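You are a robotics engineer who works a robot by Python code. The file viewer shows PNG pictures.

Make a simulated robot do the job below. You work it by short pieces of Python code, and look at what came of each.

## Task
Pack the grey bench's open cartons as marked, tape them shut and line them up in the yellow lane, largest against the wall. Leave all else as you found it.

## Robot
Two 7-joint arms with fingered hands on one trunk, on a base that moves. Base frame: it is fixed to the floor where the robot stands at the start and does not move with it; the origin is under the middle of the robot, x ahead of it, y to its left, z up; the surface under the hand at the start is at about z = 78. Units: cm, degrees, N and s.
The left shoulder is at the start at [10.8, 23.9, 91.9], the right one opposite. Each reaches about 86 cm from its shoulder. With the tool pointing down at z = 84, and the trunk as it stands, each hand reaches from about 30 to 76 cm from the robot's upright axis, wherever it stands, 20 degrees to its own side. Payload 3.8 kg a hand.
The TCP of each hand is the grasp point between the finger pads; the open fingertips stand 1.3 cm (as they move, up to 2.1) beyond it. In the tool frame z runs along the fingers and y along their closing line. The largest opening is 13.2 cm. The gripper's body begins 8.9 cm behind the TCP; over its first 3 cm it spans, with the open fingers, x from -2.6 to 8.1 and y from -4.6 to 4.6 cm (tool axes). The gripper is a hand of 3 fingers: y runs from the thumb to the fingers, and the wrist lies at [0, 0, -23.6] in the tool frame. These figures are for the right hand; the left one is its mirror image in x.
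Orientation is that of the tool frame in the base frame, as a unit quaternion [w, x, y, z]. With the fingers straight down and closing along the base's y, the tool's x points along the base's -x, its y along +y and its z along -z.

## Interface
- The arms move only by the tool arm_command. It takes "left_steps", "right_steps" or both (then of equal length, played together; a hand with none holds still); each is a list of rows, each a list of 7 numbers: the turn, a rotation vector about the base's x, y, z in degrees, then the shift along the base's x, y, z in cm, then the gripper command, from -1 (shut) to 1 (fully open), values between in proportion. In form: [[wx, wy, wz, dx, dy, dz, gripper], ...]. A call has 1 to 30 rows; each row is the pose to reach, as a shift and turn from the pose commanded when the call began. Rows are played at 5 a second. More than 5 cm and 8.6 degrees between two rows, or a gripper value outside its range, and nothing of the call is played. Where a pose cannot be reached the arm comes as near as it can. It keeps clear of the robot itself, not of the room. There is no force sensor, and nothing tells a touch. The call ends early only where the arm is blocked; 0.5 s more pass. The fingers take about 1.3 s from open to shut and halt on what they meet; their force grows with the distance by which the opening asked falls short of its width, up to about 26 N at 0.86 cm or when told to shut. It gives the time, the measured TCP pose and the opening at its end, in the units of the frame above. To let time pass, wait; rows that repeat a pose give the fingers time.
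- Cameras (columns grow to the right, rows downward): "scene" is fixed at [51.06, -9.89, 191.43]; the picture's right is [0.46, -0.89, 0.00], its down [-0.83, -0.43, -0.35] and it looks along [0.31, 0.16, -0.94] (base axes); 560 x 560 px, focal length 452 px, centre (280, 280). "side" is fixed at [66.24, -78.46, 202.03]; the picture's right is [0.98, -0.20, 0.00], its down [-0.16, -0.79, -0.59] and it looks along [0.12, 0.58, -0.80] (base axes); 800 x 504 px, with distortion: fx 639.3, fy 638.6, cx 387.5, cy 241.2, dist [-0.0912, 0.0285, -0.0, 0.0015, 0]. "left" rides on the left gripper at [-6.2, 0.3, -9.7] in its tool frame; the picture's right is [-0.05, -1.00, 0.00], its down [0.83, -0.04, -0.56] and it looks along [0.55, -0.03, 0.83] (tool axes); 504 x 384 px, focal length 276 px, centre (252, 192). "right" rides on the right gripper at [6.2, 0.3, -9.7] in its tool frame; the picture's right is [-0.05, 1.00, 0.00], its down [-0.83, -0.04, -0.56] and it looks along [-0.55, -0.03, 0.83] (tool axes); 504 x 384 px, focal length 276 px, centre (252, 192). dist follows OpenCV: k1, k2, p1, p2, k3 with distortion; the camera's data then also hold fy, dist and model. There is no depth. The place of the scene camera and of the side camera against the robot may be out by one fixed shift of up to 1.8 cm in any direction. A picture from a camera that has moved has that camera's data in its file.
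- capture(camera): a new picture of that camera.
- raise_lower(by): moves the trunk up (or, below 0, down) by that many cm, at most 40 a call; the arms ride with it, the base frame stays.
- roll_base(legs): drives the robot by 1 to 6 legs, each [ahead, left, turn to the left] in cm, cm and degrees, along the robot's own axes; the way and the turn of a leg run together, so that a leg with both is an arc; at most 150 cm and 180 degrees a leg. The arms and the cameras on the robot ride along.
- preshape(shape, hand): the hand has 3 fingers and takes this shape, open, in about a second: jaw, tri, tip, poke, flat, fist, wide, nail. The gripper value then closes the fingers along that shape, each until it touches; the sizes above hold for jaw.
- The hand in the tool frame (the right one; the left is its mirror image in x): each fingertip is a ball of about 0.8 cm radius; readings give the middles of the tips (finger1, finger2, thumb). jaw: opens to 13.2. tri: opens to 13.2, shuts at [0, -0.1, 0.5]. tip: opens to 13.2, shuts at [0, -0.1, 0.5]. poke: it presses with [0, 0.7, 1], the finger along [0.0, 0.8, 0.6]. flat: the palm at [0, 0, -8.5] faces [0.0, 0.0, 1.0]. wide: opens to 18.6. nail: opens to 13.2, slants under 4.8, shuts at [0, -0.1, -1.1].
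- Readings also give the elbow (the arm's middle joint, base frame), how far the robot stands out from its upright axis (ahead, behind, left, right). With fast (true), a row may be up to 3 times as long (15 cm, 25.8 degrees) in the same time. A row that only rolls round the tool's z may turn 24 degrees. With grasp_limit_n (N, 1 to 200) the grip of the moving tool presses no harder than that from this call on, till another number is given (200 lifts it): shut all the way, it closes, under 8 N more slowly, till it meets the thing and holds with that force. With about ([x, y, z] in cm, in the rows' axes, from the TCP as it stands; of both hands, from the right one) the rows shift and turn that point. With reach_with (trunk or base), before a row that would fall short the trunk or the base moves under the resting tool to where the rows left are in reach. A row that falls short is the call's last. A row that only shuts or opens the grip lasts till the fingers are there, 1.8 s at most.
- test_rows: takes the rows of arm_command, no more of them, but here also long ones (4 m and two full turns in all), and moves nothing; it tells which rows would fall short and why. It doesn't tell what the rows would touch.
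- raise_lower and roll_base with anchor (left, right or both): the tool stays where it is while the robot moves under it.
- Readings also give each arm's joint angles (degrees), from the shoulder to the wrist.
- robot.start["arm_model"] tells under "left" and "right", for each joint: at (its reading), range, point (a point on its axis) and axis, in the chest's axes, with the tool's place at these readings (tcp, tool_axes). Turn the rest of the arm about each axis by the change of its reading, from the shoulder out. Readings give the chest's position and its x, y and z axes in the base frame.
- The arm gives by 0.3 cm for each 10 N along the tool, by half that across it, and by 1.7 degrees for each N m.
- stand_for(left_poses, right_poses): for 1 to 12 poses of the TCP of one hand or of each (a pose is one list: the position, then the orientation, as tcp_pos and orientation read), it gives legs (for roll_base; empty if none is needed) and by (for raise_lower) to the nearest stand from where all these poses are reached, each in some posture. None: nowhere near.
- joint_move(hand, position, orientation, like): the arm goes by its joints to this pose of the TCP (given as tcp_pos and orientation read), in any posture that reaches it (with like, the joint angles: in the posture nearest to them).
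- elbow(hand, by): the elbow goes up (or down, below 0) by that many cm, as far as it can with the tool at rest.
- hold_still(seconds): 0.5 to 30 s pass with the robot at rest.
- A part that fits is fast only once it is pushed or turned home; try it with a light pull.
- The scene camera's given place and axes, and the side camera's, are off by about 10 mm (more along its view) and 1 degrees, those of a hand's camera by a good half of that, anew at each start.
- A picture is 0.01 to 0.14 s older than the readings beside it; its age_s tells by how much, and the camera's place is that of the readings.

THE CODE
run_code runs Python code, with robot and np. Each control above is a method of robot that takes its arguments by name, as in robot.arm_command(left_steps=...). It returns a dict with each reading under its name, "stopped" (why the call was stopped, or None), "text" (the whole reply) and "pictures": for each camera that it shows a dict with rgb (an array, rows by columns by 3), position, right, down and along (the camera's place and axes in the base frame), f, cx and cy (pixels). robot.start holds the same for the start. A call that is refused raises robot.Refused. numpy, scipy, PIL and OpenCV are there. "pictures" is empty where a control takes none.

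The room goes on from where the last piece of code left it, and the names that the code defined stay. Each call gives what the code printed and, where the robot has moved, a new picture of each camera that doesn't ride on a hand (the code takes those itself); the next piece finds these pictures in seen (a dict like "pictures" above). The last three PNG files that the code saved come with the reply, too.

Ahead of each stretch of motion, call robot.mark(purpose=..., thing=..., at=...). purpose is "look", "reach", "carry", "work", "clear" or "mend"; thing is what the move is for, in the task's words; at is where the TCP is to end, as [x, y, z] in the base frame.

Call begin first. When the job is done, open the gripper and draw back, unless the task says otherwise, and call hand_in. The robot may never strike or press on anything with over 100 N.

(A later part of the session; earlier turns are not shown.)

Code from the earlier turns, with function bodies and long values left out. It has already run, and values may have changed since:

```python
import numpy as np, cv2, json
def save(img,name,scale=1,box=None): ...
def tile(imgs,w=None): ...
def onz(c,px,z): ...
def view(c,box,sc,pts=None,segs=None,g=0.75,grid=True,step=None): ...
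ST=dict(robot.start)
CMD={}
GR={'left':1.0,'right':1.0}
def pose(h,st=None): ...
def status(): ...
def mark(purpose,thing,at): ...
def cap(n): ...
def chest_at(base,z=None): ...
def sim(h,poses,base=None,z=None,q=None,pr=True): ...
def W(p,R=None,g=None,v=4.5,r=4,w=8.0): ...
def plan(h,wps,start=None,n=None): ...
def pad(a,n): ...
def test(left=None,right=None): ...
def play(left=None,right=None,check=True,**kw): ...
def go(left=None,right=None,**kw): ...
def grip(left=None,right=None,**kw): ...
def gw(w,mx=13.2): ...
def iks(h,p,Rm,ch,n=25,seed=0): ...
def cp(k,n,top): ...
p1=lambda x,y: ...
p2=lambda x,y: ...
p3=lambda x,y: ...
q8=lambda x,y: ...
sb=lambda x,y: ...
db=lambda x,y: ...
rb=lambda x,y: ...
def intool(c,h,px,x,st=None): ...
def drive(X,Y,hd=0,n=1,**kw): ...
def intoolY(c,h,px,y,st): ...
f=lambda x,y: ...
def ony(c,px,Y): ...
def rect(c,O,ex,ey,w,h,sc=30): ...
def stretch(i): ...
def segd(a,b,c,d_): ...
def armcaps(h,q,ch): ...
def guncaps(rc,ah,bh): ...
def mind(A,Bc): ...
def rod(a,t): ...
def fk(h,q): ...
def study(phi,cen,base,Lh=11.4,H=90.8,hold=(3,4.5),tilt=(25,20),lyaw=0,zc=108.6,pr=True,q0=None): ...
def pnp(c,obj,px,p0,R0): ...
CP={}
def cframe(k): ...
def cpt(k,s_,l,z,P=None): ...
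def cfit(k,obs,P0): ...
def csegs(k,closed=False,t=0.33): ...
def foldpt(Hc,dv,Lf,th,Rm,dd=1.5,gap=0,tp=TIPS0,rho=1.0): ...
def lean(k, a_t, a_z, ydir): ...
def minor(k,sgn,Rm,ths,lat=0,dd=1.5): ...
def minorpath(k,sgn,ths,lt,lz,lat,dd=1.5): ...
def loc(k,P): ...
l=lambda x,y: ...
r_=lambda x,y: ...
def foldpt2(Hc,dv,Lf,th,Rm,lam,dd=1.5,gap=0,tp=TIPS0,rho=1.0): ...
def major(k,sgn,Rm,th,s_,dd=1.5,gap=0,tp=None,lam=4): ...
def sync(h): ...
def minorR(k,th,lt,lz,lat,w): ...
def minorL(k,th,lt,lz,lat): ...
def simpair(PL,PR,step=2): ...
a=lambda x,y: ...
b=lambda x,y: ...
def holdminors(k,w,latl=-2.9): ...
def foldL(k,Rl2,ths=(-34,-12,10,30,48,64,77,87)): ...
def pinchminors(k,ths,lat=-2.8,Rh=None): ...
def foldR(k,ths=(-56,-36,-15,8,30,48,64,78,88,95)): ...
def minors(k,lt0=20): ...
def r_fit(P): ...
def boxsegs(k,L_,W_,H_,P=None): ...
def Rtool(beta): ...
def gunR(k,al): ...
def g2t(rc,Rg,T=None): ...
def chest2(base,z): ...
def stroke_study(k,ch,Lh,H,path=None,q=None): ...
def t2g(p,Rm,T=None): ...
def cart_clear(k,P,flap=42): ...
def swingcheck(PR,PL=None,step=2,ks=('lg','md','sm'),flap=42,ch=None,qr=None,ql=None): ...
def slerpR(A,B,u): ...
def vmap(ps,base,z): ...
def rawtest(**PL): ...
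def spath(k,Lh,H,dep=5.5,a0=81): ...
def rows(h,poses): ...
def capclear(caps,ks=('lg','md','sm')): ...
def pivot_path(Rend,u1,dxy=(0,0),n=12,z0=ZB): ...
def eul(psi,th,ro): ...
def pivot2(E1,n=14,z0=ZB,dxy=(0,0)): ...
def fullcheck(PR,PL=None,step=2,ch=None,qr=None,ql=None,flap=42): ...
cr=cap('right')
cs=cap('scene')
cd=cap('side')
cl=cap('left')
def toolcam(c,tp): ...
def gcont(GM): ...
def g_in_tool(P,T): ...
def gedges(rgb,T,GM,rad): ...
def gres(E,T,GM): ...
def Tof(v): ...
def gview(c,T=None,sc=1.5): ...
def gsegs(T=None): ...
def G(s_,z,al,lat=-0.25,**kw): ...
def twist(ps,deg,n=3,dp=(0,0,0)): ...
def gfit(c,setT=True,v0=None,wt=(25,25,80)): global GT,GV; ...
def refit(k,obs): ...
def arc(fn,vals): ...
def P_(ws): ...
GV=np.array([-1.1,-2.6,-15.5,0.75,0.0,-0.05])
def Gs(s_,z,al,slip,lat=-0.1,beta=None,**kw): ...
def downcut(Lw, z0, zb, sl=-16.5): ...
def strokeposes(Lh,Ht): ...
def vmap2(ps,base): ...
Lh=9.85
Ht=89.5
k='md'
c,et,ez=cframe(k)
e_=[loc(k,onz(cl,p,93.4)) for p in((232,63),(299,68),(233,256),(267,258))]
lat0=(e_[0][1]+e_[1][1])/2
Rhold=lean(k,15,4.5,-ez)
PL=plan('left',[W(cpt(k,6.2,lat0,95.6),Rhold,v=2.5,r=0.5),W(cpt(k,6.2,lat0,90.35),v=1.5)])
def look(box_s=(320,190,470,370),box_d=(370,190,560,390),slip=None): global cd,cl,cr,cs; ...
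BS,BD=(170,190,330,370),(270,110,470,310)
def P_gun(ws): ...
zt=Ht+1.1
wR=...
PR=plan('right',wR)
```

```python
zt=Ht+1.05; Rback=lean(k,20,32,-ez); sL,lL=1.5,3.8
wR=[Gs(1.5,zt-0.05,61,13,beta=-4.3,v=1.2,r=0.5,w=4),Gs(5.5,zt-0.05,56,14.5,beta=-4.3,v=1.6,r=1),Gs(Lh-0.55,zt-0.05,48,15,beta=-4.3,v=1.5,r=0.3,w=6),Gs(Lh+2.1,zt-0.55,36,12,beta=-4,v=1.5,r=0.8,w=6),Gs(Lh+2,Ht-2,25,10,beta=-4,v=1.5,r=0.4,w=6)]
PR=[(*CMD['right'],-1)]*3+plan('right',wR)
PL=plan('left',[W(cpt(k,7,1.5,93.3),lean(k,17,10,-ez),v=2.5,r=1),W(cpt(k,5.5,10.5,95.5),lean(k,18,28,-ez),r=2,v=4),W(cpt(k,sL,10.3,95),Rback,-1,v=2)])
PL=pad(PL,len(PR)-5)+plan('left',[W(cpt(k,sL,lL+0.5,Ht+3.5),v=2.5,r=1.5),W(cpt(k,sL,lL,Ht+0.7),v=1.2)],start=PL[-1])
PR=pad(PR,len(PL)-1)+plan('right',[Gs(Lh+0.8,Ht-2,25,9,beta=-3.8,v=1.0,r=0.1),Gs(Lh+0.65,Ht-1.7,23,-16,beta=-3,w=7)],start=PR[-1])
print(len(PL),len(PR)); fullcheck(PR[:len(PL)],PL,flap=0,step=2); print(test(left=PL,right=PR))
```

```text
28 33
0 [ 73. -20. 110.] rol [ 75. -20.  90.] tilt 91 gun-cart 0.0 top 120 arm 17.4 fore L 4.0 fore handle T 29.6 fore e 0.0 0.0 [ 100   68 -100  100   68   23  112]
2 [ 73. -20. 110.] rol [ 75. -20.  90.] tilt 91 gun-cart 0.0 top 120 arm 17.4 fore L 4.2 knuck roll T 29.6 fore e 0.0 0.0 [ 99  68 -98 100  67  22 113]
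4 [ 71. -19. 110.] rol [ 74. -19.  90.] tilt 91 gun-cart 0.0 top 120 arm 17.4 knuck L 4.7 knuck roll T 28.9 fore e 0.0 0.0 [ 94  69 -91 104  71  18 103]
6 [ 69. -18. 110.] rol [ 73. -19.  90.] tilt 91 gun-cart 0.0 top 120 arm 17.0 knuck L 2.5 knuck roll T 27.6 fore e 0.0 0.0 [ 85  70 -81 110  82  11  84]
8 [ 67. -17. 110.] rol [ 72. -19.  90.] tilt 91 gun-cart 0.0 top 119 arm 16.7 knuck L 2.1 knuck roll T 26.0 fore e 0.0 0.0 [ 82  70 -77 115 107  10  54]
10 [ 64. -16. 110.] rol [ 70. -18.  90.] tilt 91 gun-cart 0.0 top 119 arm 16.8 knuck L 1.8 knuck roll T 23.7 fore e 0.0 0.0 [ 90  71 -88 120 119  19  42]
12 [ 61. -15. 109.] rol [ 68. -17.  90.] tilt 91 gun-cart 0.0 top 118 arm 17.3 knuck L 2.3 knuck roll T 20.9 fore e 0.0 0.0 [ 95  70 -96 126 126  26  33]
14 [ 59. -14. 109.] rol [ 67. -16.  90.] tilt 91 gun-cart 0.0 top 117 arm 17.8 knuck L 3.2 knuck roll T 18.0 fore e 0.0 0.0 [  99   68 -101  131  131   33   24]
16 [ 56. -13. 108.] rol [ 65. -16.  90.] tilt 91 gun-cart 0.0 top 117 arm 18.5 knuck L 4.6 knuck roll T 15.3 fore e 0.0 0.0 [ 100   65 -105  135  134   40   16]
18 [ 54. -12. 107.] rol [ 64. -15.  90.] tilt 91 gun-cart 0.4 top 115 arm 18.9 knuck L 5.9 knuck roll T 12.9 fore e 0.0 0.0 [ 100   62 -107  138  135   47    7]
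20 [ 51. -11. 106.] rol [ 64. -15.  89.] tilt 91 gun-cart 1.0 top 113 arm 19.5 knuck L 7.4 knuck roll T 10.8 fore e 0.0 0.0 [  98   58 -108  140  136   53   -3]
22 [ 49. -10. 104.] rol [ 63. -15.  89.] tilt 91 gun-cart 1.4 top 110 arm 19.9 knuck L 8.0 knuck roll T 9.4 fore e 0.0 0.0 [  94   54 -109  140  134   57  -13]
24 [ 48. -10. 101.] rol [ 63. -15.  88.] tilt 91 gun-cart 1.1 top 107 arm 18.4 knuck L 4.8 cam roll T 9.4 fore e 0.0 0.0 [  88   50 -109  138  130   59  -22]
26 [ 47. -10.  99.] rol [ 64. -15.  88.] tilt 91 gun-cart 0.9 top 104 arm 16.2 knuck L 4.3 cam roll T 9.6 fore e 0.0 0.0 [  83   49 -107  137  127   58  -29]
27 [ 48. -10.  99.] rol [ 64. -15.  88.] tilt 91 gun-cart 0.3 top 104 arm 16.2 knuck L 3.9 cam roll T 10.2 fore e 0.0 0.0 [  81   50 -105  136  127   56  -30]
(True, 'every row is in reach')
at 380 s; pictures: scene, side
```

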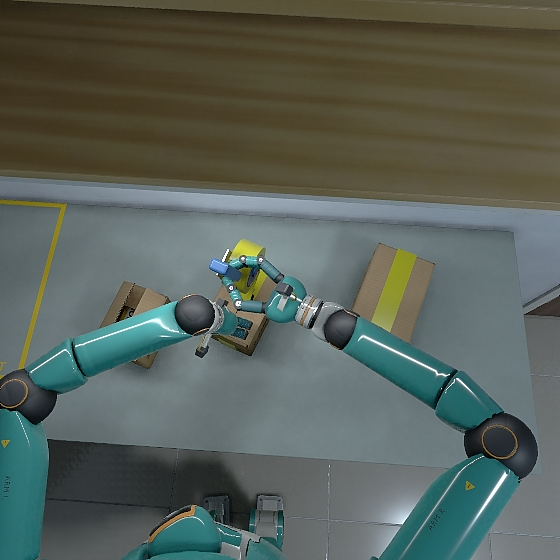

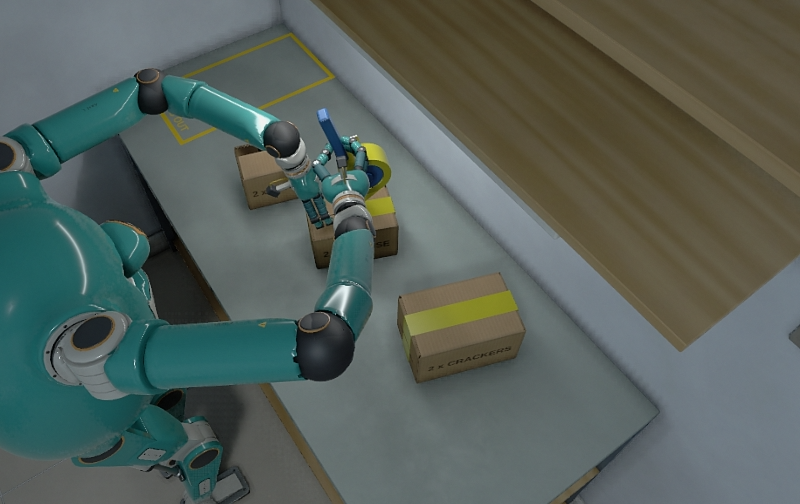

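```python
mark('work','tape along the seam and down the near end of the medium carton',PR[-1][0])
play(left=PL,right=PR)
BS,BD=(160,240,320,420),(220,130,420,330)
GV[3]+=0.3; GV[1]=-3
look(BS,BD,slip=-16)
```

```text
t 387.2 base [ 12.98 -19.66   4.2 ] chest [ 12.72 -19.33 116.79] bow 12.2 stopped None
left [ 74.42 -15.58  90.88] z [ 0.08 -0.58 -0.81] y [-0.48 -0.73  0.48] w 0.01 err [0.02 0.07 0.68] [-0.28  0.29  0.06] 
   q [86.0, 30.8, -62.3, 52.6, -74.3, 65.8, 89.3] elb [ 46.27  12.27 111.45]
right [47.93 -9.89 98.97] z [0.43 0.9  0.03] y [ 0.11 -0.08  0.99] w 1.78 err [-0.38  0.12  0.05] [-0.12  0.79 -0.14] 
   q [98.8, 42.3, -124.6, 134.4, 123.6, 70.9, -41.9] elb [ 50.67 -50.43 117.61]
gun slip [ -2.17  -3.56 -16.12   1.85   0.08  -0.1 ] inl 66 / 75 rms 0.55
roller [10.79  0.02 87.32] cmd [10.25  0.17 87.49] alpha 23.8 axis 0.004 0.006 | left [ 1.51  3.88 90.88] [[1.22, 1.77, 0.64], [-1.22, 1.19, 0.41], [0.06, -1.98, 0.37]]
at 387 s; pictures: scene, side, a.png, b.png
```

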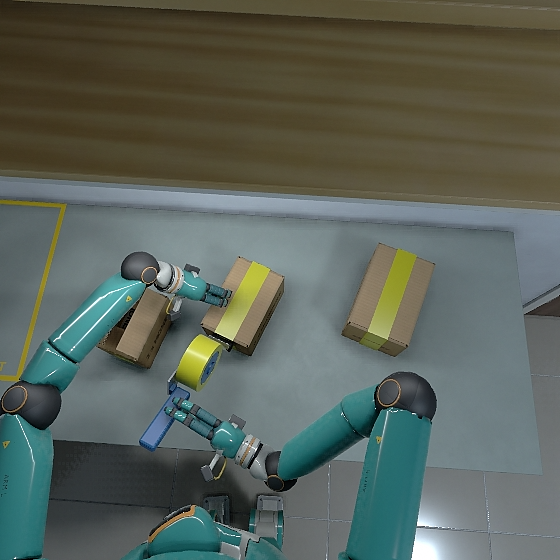

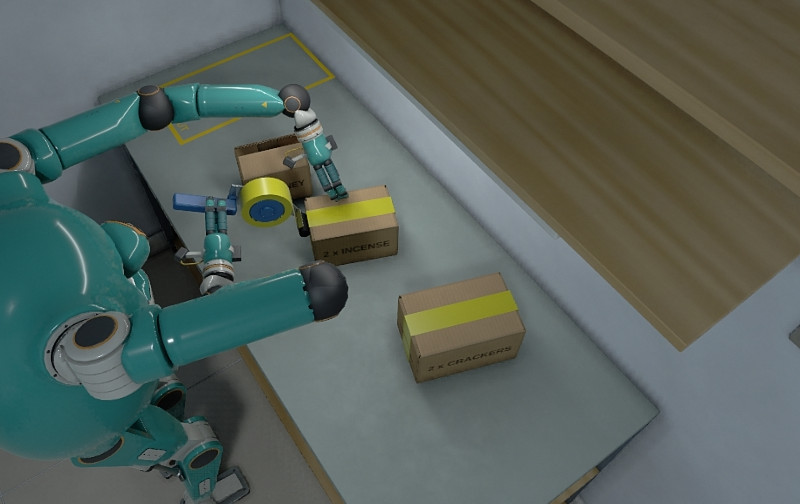

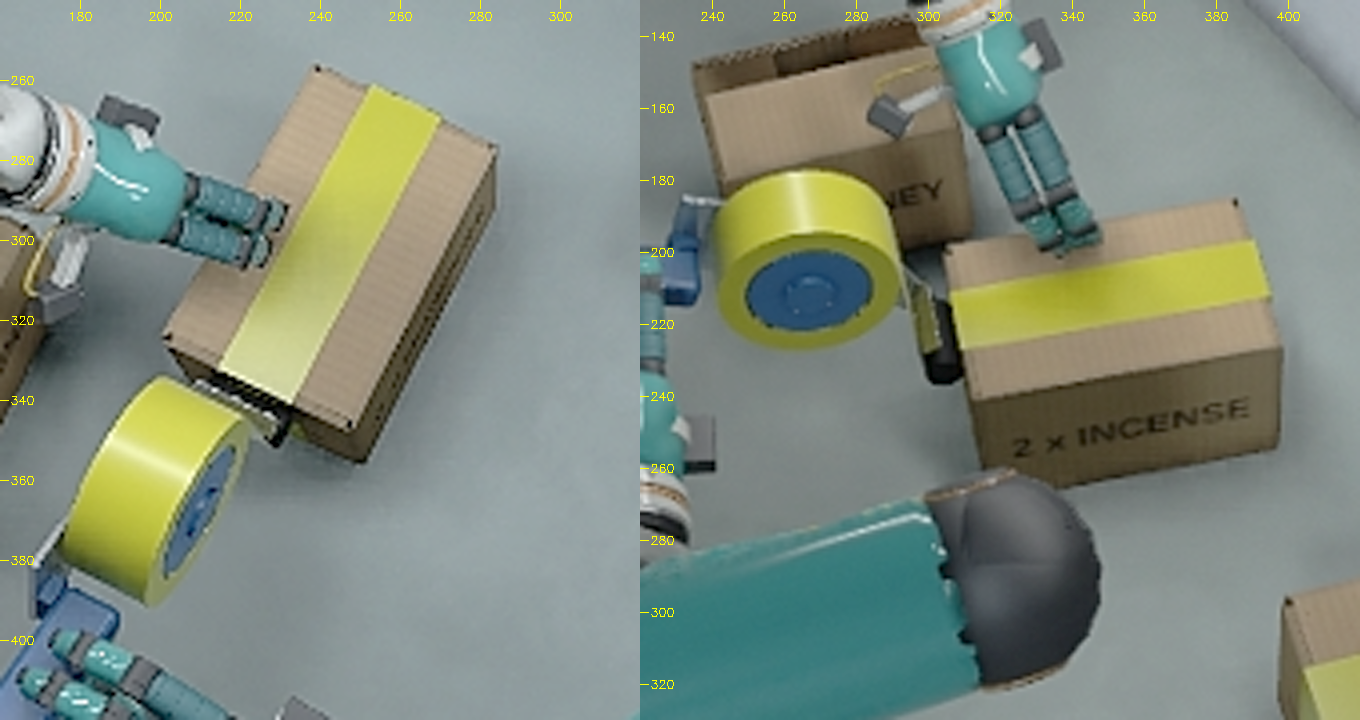

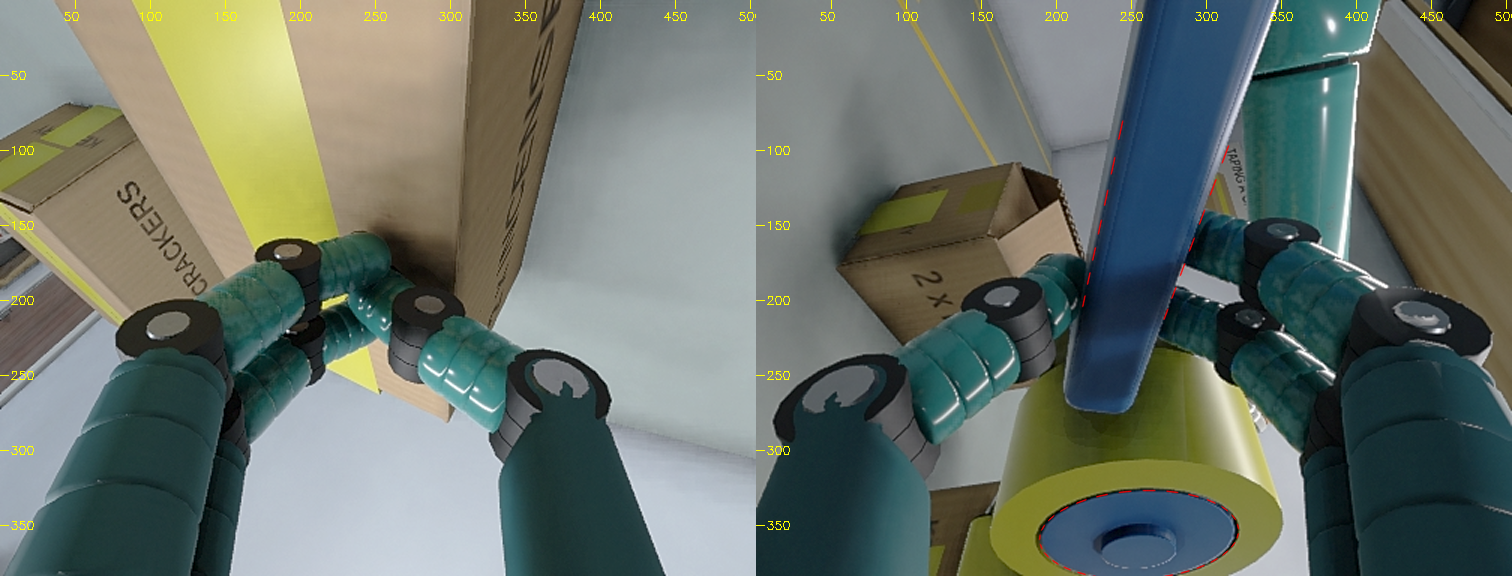

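```python
PR=plan('right',[Gs(10.25,87.9,23,-17.5,v=1,w=3)])
CMDs=CMD['right']; CMD['right']=PR[-1][:2]; PR2=downcut(10.3,87.9,Ht-5.8,sl=-17.5); CMD['right']=CMDs
PR=PR+PR2
mark('work','tape down the near end of the medium carton, and cut',PR[-1][0])
play(left=[(*CMD['left'],GR['left'])],right=PR)
status(); gfit(cap('right'),wt=(6,15,80)); print(loc(k,t2g(*pose('right'))[0]))
PR=plan('right',[Gs(Lh+3.8,Ht-4,56,-11,v=1.5,w=5,r=1),Gs(Lh+3.8,94.5,62,-11,v=3,w=5)])
PL=plan('left',[W(cpt(k,2.5,9,100),v=2.5)])
mark('clear','tape gun from the medium carton',PR[-1][0])
play(left=[(*CMD['left'],GR['left'])]*2+PL,right=PR)
look(BS,BD,slip=-11)
save(tile([view(cs,(185,315,265,385),9,g=0.6),view(cd,(270,175,340,275),6.3,g=0.6)]),'c.png')
```

```text
t 390.2 base [ 12.99 -19.67   4.2 ] chest [ 12.74 -19.35 116.79] bow 12.2 stopped None
left [ 74.58 -15.52  90.98] z [ 0.08 -0.58 -0.81] y [-0.48 -0.74  0.48] w 0.01 err [0.18 0.14 0.78] [-0.33  0.23  0.19] 
   q [86.0, 30.8, -62.3, 52.6, -74.4, 65.6, 89.3] elb [ 46.27  12.27 111.45]
right [ 56.38 -13.22 103.06] z [ 0.43  0.9  -0.02] y [ 0.64 -0.29  0.71] w 1.77 err [-0.3   0.14  0.12] [0.1  0.03 0.21] 
   q [103.4, 58.6, -118.0, 129.3, 121.2, 48.9, 7.9] elb [ 47.44 -57.67 122.71]
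gun slip [ -1.91  -4.06 -13.91   1.87   0.09  -0.1 ] inl 70 / 77 rms 0.47
[11.44  0.19 83.53]
t 393.0 base [ 12.99 -19.67   4.2 ] chest [ 12.85 -19.32 116.76] bow 12.3 stopped None
left [ 75.54 -10.24  99.74] z [ 0.09 -0.58 -0.81] y [-0.48 -0.74  0.48] w 0.01 err [ 0.13  0.21 -0.26] [-0.03 -0.07  0.07] 
   q [91.8, 38.3, -59.5, 53.4, -70.6, 74.8, 88.9] elb [ 45.79  15.13 116.24]
right [ 55.14 -12.65 114.38] z [ 0.43  0.9  -0.04] y [ 0.71 -0.31  0.63] w 1.74 err [-0.3   0.23 -0.1 ] [-0.09 -0.19  0.09] 
   q [119.4, 67.7, -112.9, 138.6, 140.3, 40.1, 10.2] elb [ 43.71 -59.5  130.64]
gun slip [ -1.88  -5.36 -11.22   1.88   0.1   -0.11] inl 80 / 88 rms 0.48
roller [14.02  0.48 94.4 ] cmd [13.72  0.37 94.48] alpha 62.0 axis 0.014 0.019 | left [ 2.46  9.24 99.74] [[1.14, 1.63, 0.46], [-1.19, 1.31, 0.35], [0.06, -1.98, 0.37]]
at 393 s; pictures: scene, side, a.png, b.png, c.png
```

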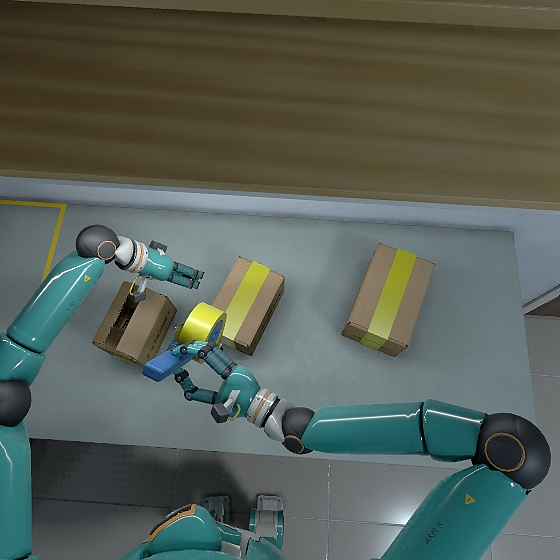

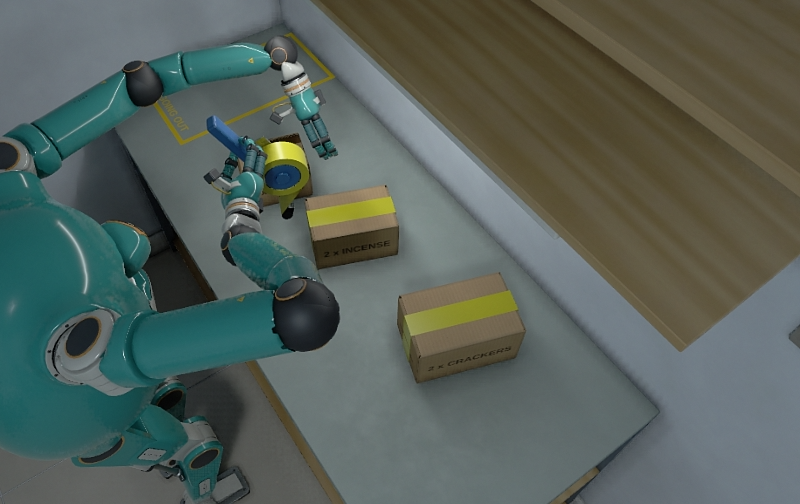

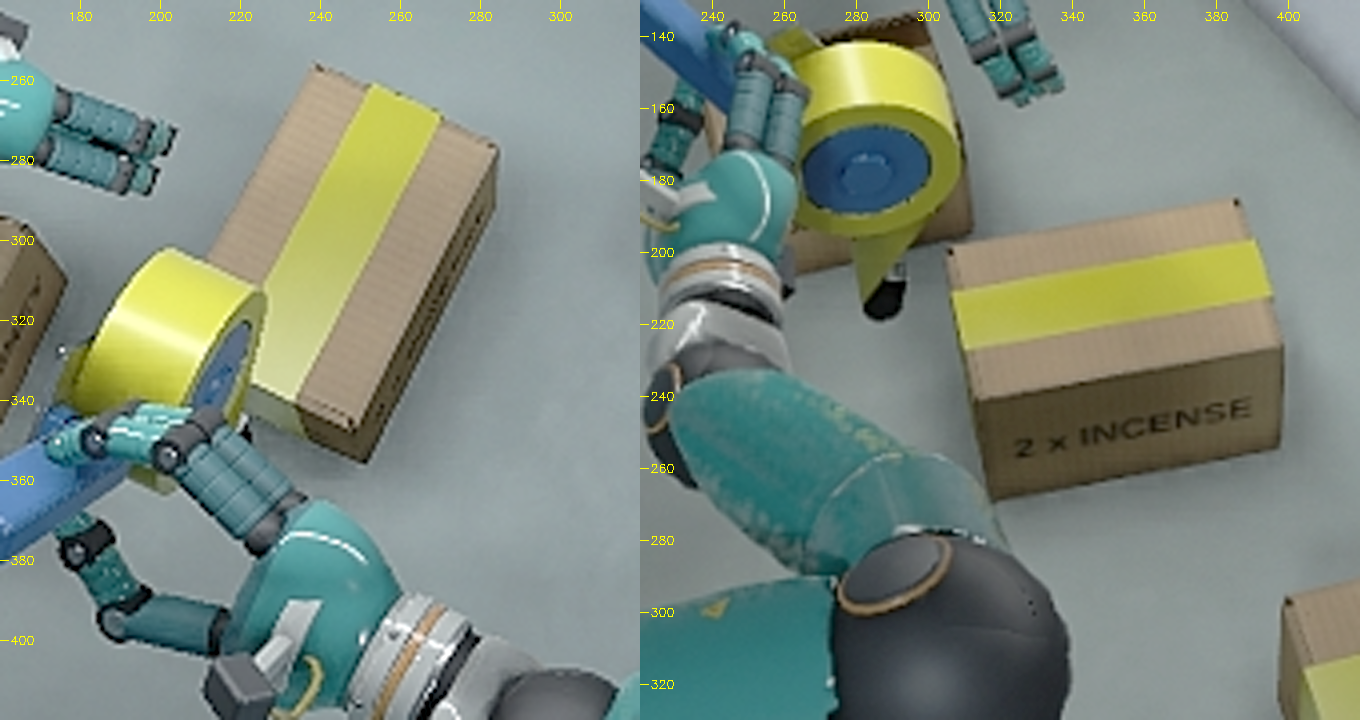

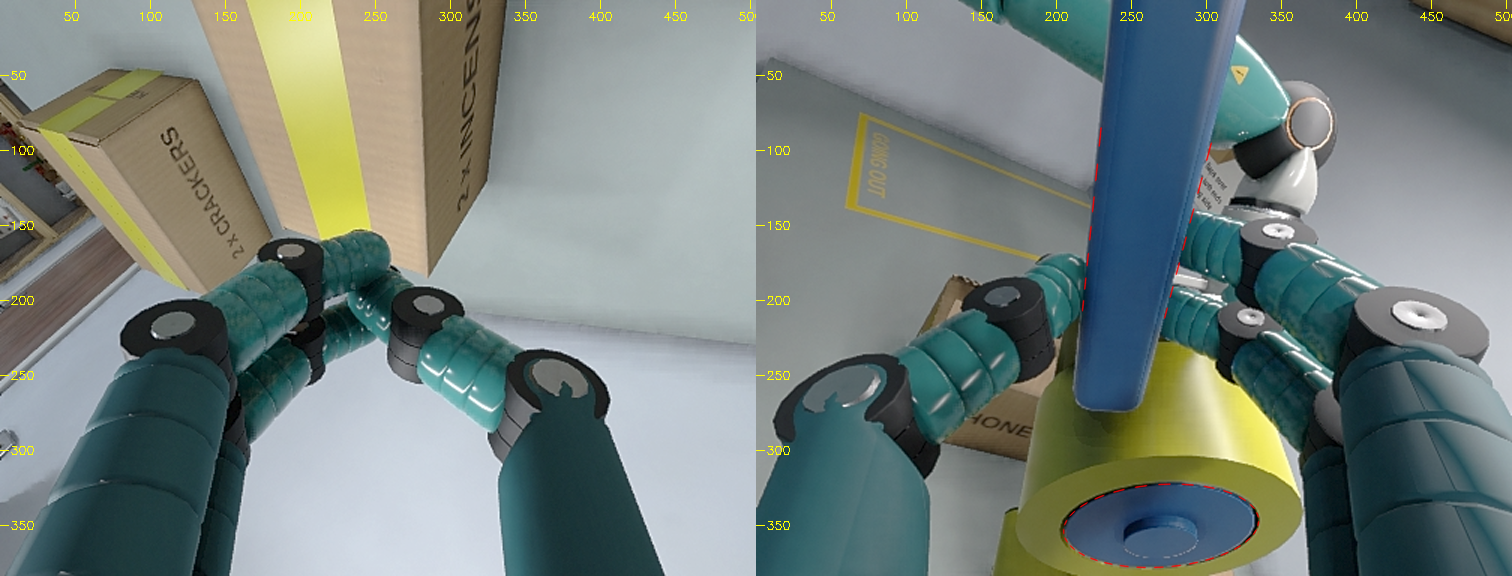

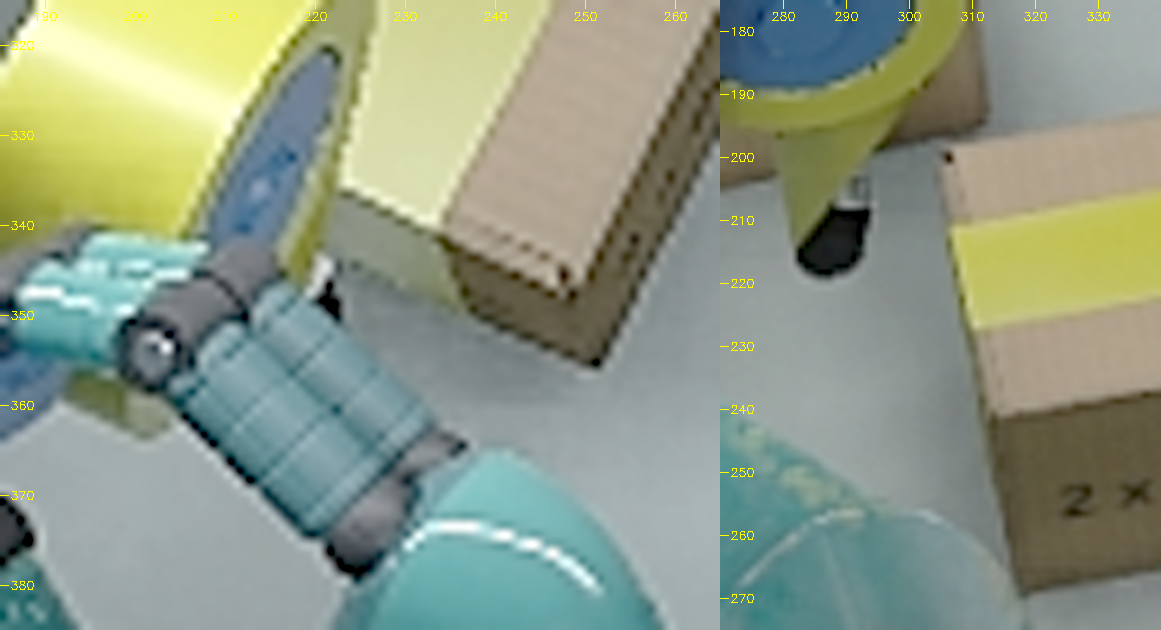

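```python
k='sm'; c,et,ez=cframe(k); Lh=8.35; Ht=89.5; bs=(6.2,7.0,4.2)
Rhold=lean(k,25,6.5,-ez)
tR=vmap2(P_([Gs(-Lh-3.6,96,66,-10.5)]),bs)[0]; tL=vmap2([(cpt(k,5.8,0,98.5),Rhold,gw(3.8))],bs)[0]
p0=CMD['right'][0]
PR=plan('right',[W(p0+[6,-4,1.8],r=3),W(tR[0],tR[1])])
PL=[(*CMD['left'],GR['left'])]*5+plan('left',[W(*tL,v=3)])
k='md'; fullcheck(PR,PL,flap=0,step=2); k='sm'
print(rawtest(right=[tR]+vmap2(strokeposes(Lh,Ht),bs)[1:],left=[(cpt('md',8,25,103),CMD['left'][1],-1)]))
mark('carry','tape gun to the far end of the small carton',Gs(-Lh-3.6,96,66,-10)['p'])
play(left=PL,right=PR)
drive(*bs)
BS,BD=(60,210,220,390),(190,60,390,260)
look(BS,BD)
save(view(cl,(0,0,504,384),2.2),'c.png')
```

```text
0 [ 57. -14. 115.] rol [ 64. -15.  95.] tilt 91 gun-cart 4.4 top 124 arm 23.6 knuck L 3.1 knuck roll T 16.6 fore e 0.0 0.0 [ 118   71 -111  136  136   34   14]
2 [ 64. -18. 116.] rol [ 70. -19.  96.] tilt 91 gun-cart 5.3 top 125 arm 22.8 knuck L 2.1 knuck roll T 24.1 fore e 0.0 0.0 [106  77 -97 123 114  17  36]
4 [ 71. -20. 116.] rol [ 77. -21.  96.] tilt 91 gun-cart 5.2 top 125 arm 21.6 fore L 4.7 knuck roll T 29.5 fore e 0.0 0.0 [105  73 -96 105  63  18  90]
6 [ 79. -23. 116.] rol [ 84. -24.  96.] tilt 90 gun-cart 5.1 top 125 arm 20.6 fore L 9.7 knuck roll T 30.1 fore e 0.0 0.0 [ 110   66 -107   83   47   33  113]
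8 [ 81. -24. 116.] rol [ 86. -25.  96.] tilt 90 gun-cart 5.5 top 125 arm 20.6 fore L 11.1 palm knuck T 29.8 fore e 0.0 0.0 [ 109   63 -106   76   42   36  119]
9 [ 81. -24. 116.] rol [ 86. -25.  96.] tilt 90 gun-cart 5.5 top 125 arm 20.5 fore L 11.1 palm knuck T 29.8 fore e 0.0 0.0 [ 108   63 -104   76   40   36  120]
every row is in reach
t 399.5 base [5.81 7.15 4.4 ] chest [  6.02   6.83 116.58] bow 12.6 stopped None
left [62.41  7.77 98.47] z [ 0.37 -0.23 -0.9 ] y [-0.36 -0.93  0.09] w 3.81 err [0. 0. 0.] [0. 0. 0.] 
   q [101.5, 38.4, -75.6, 89.3, -101.3, 67.6, 140.8] elb [ 39.62  39.74 120.54]
right [ 73.79   2.93 116.22] z [ 0.39  0.92 -0.06] y [ 0.77 -0.29  0.57] w 1.73 err [0. 0. 0.] [0. 0. 0.] 
   q [114.8, 61.8, -116.3, 76.9, 52.8, 39.0, 112.5] elb [ 39.26 -31.33 128.12]
gun slip [ -2.32  -6.56 -10.54   1.88   0.08  -0.12] inl 85 / 88 rms 0.45
roller [-11.87  -0.01  95.85] cmd [-11.87  -0.01  95.85] alpha 65.8 axis 0.016 0.014 | left [ 5.62 -0.09 98.47] [[1.14, 1.63, 0.46], [-1.17, 1.37, 0.46], [-0.01, -1.75, 0.46]]
at 400 s; pictures: scene, side, a.png, b.png, c.png
```

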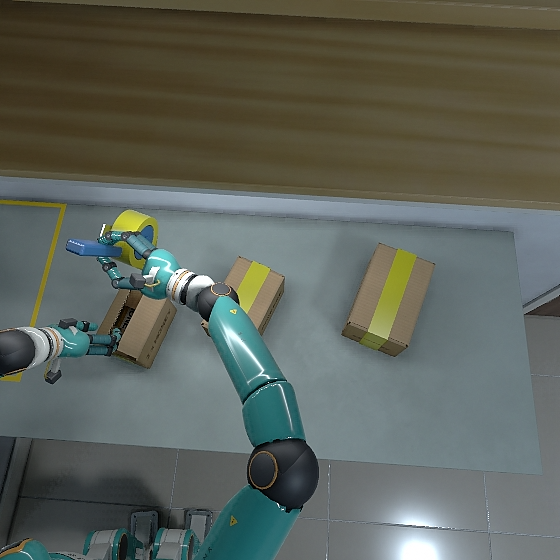

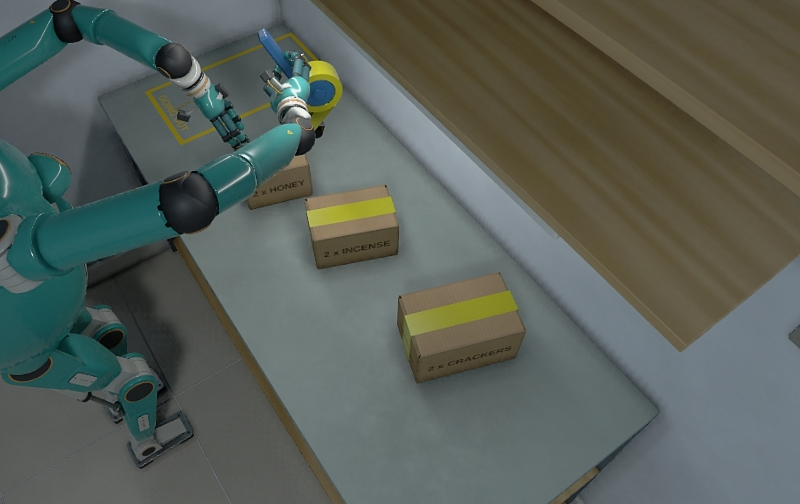

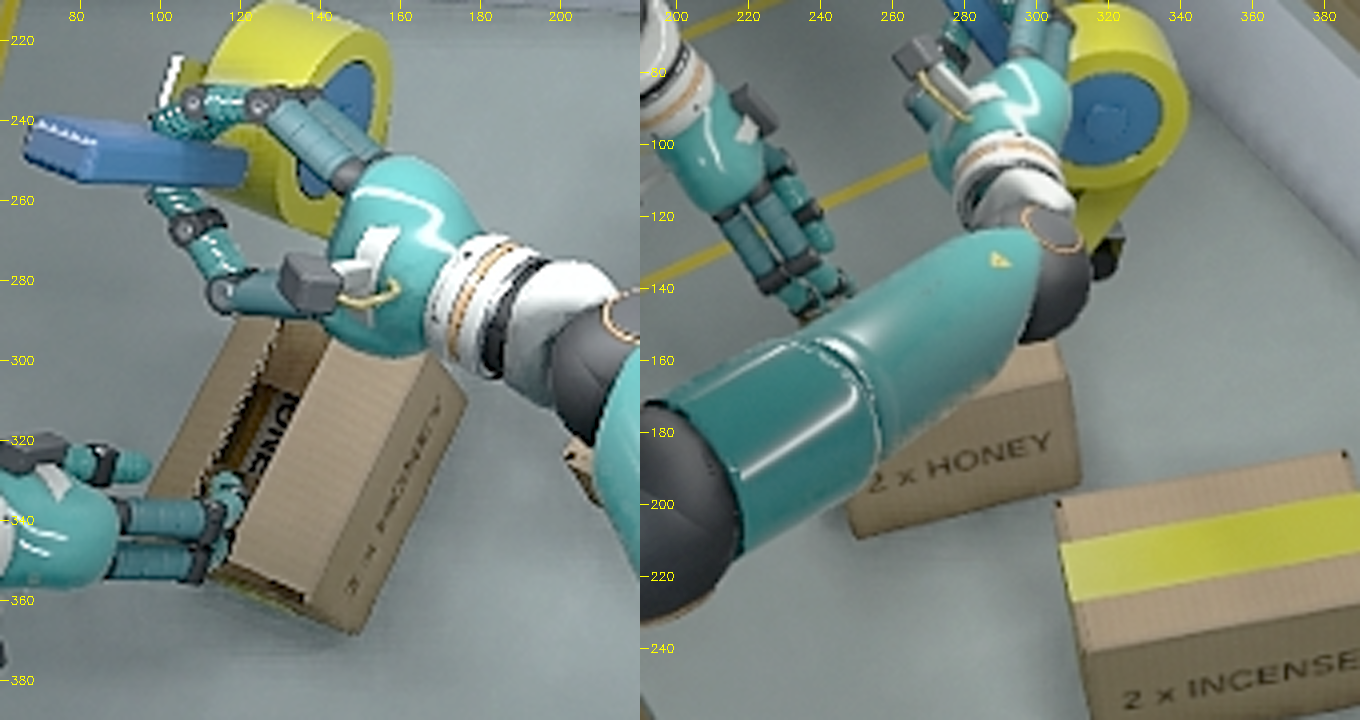

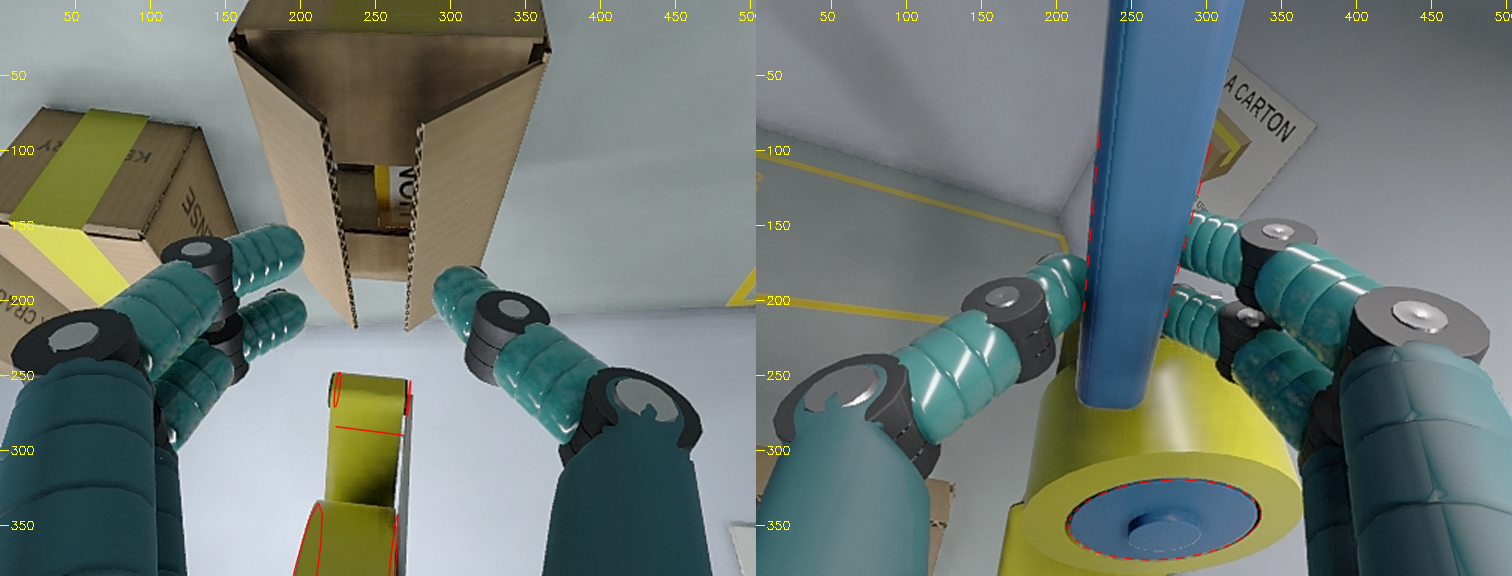

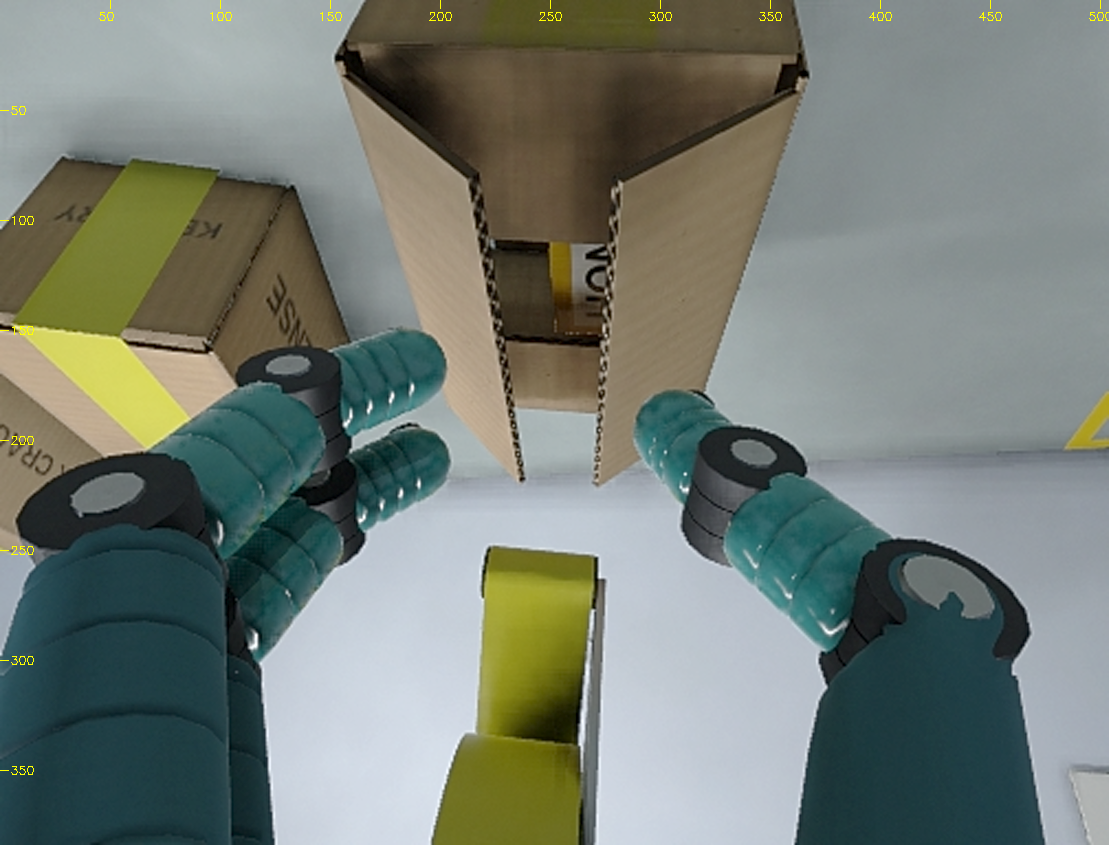

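```python
save(view(cd,(300,105,345,150),14,g=0.55),'c.png')
refit(k,[(cs,(1,-1,1),(136,361)),(cs,(1,-1,0),(149,368.5)),(cs,(-1,-1,0),(176.8,310)),(cd,(1,-1,0),(250,209.5)),(cd,(-1,-1,0),(312.5,194)),(cd,(-1,-1,1),(308.5,163))])
c,et,ez=cframe(k)
e_=[loc(k,onz(cl,p,93.1)) for p in((215.5,81),(281,83),(237,219),(271,220))]; print(e_,[loc(k,onz(cl,p,89.3)) for p in((152,25),(367.5,33),(158,19),(362,25))])
print('right cam',[loc(k,onz(cr,p,89.3)) for p in((133,321),)])
lat0=(e_[0][1]+e_[1][1])/2; print(lat0)
Rhold=lean(k,25,6.5,-ez)
PL=plan('left',[W(cpt(k,5.7,lat0,95.6),Rhold,v=2.5,r=0.5),W(cpt(k,5.7,lat0,90.35),v=1.5)])
PR=plan('right',[Gs(-Lh-3.3,88,76,-10,v=3,r=1.5),Gs(-Lh-2.9,Ht-6,81,-9.5,-0.3,v=2)])
mark('work','long flaps of the small carton',PL[-1][0])
play(left=PL,right=PR)
look(BS,BD)
```

```text
sm [ 67.82   6.23 -16.23] [ 0.  -0.9  0.5 -0.1 -0.2  0.2  0.1 -0.3 -0.4 -0.1 -0.4  0.6]
[array([ 7.73, -1.94, 93.1 ]), array([ 7.79,  1.21, 93.1 ]), array([-7.54, -2.05, 93.1 ]), array([-7.12,  1.19, 93.1 ])] [array([ 8.24, -6.1 , 89.3 ]), array([ 8.17,  5.45, 89.3 ]), array([ 8.56, -5.65, 89.3 ]), array([ 8.56,  5.05, 89.3 ])]
right cam [array([-8.51,  5.53, 89.3 ])]
-0.366229149909686
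t 401.4 base [5.8  7.16 4.4 ] chest [  6.     6.85 116.52] bow 12.5 stopped None
left [62.28  7.47 91.2 ] z [ 0.38 -0.22 -0.9 ] y [-0.33 -0.94  0.09] w 3.72 err [ 0.03 -0.    0.85] [-0.   -0.15 -0.43] 
   q [95.4, 34.9, -79.1, 88.1, -109.5, 63.0, 145.9] elb [ 39.77  38.86 116.33]
right [ 78.46   2.34 104.4 ] z [ 0.34  0.93 -0.1 ] y [ 0.9  -0.29  0.32] w 1.73 err [-0.25  0.2  -0.12] [-0.12  0.02  0.01] 
   q [99.6, 44.8, -118.6, 46.0, 50.0, 55.6, 132.8] elb [ 43.79 -25.   118.53]
gun slip [-2.91 -6.71 -9.41  1.88  0.07 -0.13] inl 84 / 88 rms 0.44
roller [-10.99  -0.22  83.38] cmd [-11.28  -0.29  83.5 ] alpha 80.9 axis 0.011 -0.002 | left [ 5.67 -0.36 91.2 ] [[1.14, 1.63, 0.46], [-1.17, 1.37, 0.46], [-0.01, -1.75, 0.46]]
at 401 s; pictures: scene, side, c.png, a.png, b.png
```

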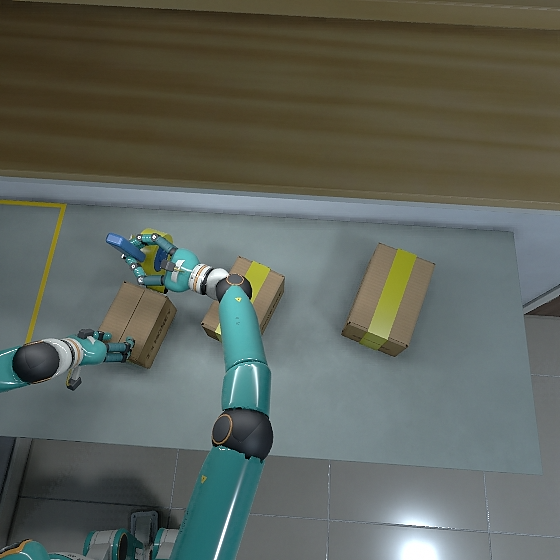

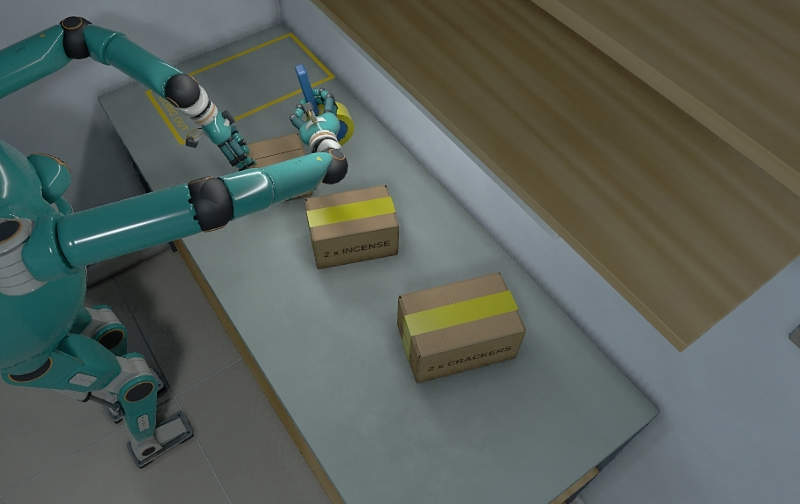

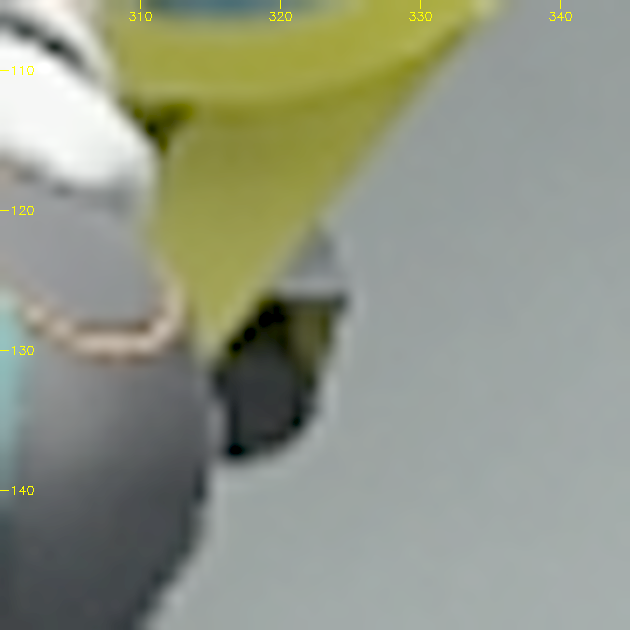

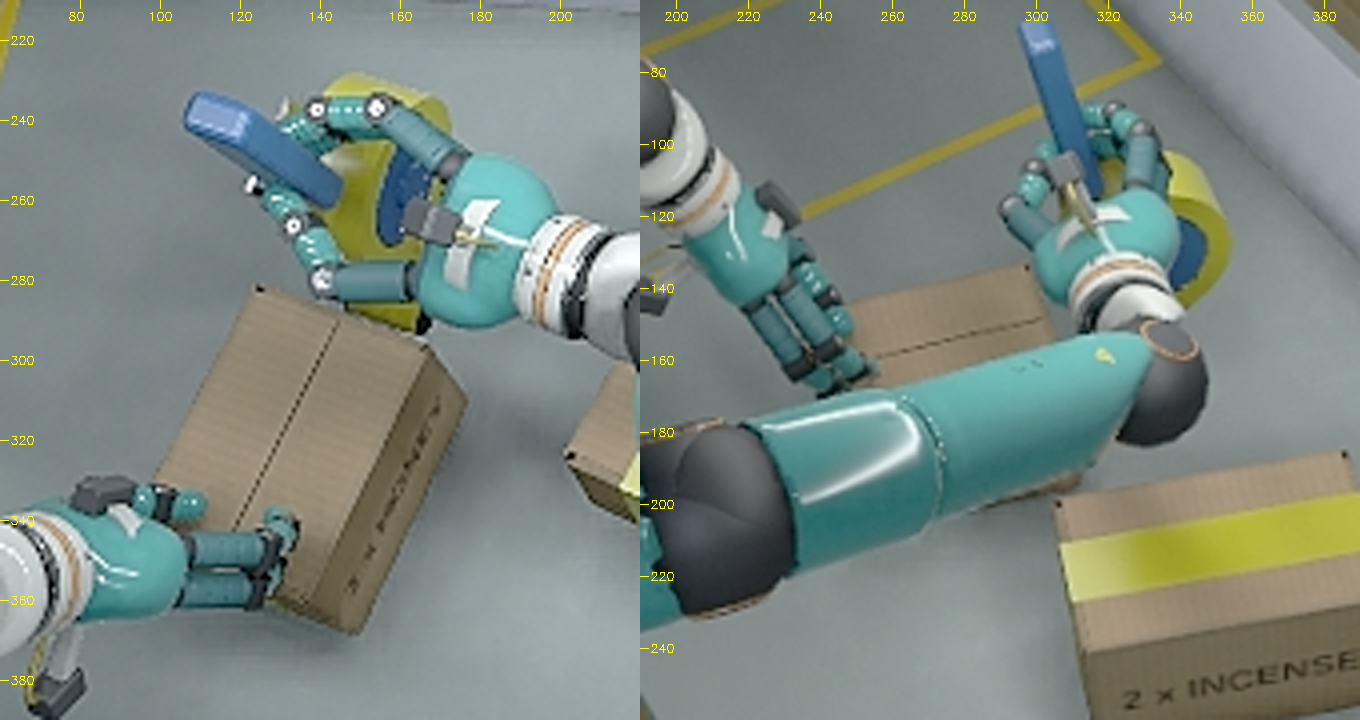

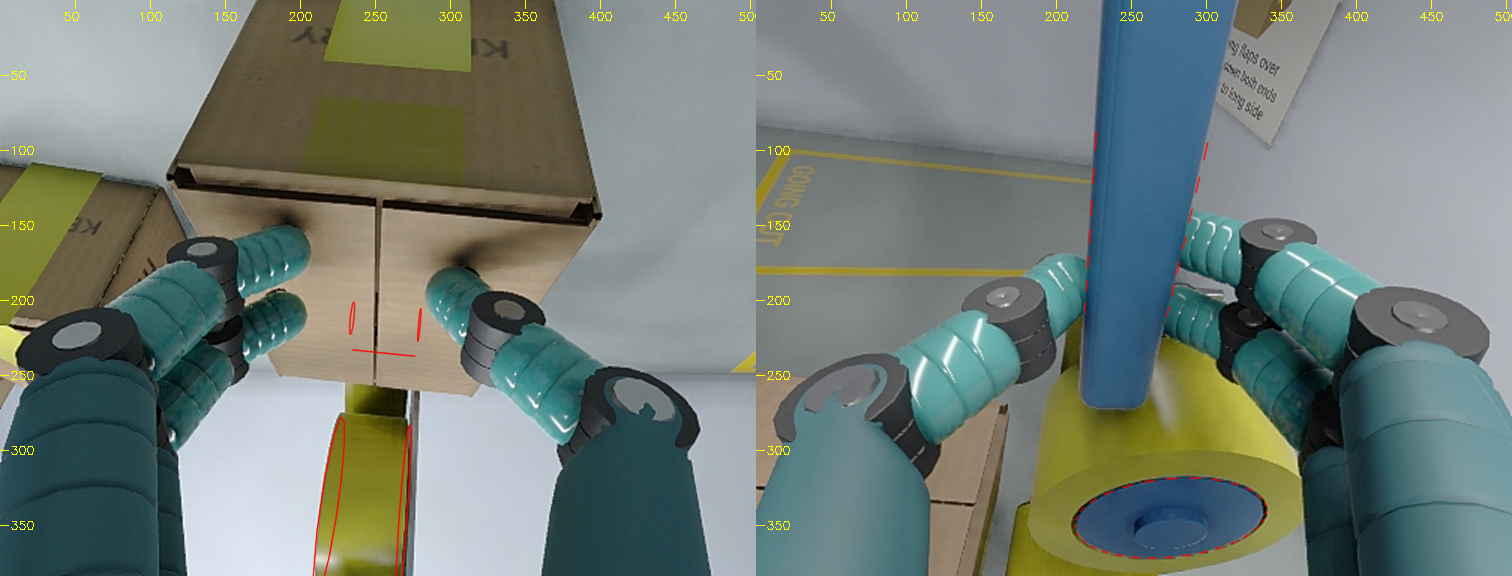

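```python
import inspect
status()
print(k,Lh,Ht,CP,GV,GR)
```

```text
t 401.4 base [5.8  7.16 4.4 ] chest [  6.     6.85 116.52] bow 12.5 stopped None
left [62.28  7.47 91.2 ] z [ 0.38 -0.22 -0.9 ] y [-0.33 -0.94  0.09] w 3.72 err [ 0.03 -0.    0.85] [-0.   -0.15 -0.43] 
   q [95.4, 34.9, -79.1, 88.1, -109.5, 63.0, 145.9] elb [ 39.77  38.86 116.33]
right [ 78.46   2.34 104.4 ] z [ 0.34  0.93 -0.1 ] y [ 0.9  -0.29  0.32] w 1.73 err [-0.25  0.2  -0.12] [-0.12  0.02  0.01] 
   q [99.6, 44.8, -118.6, 46.0, 50.0, 55.6, 132.8] elb [ 43.79 -25.   118.53]
sm 8.35 89.5 {'md': array([ 74.38, -19.74, -21.81]), 'sm': array([ 67.82,   6.23, -16.23]), 'lg': array([ 78.19, -54.9 , -19.15])} [-2.91 -6.71 -9.41  1.88  0.07 -0.13] {'left': -0.4242424242424242, 'right': -1.0}
at 401 s; pictures: none, as the robot has not moved
```

```python
HL=[(*CMD['left'],GR['left'])]
A=plan('right',[Gs(-Lh-1.2,Ht-6,82,-9,-0.3,v=1.2,r=0.1),Gs(-Lh-0.45,Ht-6,82,21,-0.3,beta=-8,w=6)])
print(len(A))
mark('work','tape the small carton',A[-1][0])
play(left=HL,right=A)
look(BS,BD,slip=20)
```

```text
8
t 403.6 base [5.8  7.16 4.4 ] chest [  6.03   6.76 116.65] bow 12.3 stopped None
left [62.24  7.2  91.24] z [ 0.38 -0.22 -0.9 ] y [-0.32 -0.94  0.09] w 3.85 err [-0.01 -0.27  0.89] [ 0.01 -0.29 -0.17] 
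   q [95.3, 34.8, -79.1, 88.1, -109.5, 62.9, 146.2] elb [ 39.55  39.02 116.49]
right [ 76.83   2.57 104.63] z [ 0.32  0.94 -0.14] y [ 0.92 -0.35 -0.19] w 1.79 err [ 0.12 -0.15  0.1 ] [-0.72 -1.98 -0.05] 
   q [104.0, 47.2, -124.3, 54.0, 53.6, 53.9, 159.2] elb [ 43.17 -25.69 120.98]
gun slip [ -2.5  -10.17  20.72   2.14  -0.13  -0.13] inl 51 / 54 rms 0.64
roller [-9.9   0.34 83.38] cmd [-8.96  0.5  83.29] alpha 80.1 axis -0.009 0.035 | left [ 5.63 -0.62 91.24] [[1.15, 1.24, 0.4], [-1.25, 2.11, 0.57], [0.01, -1.66, 0.52]]
at 404 s; pictures: scene, side, a.png, b.png
```

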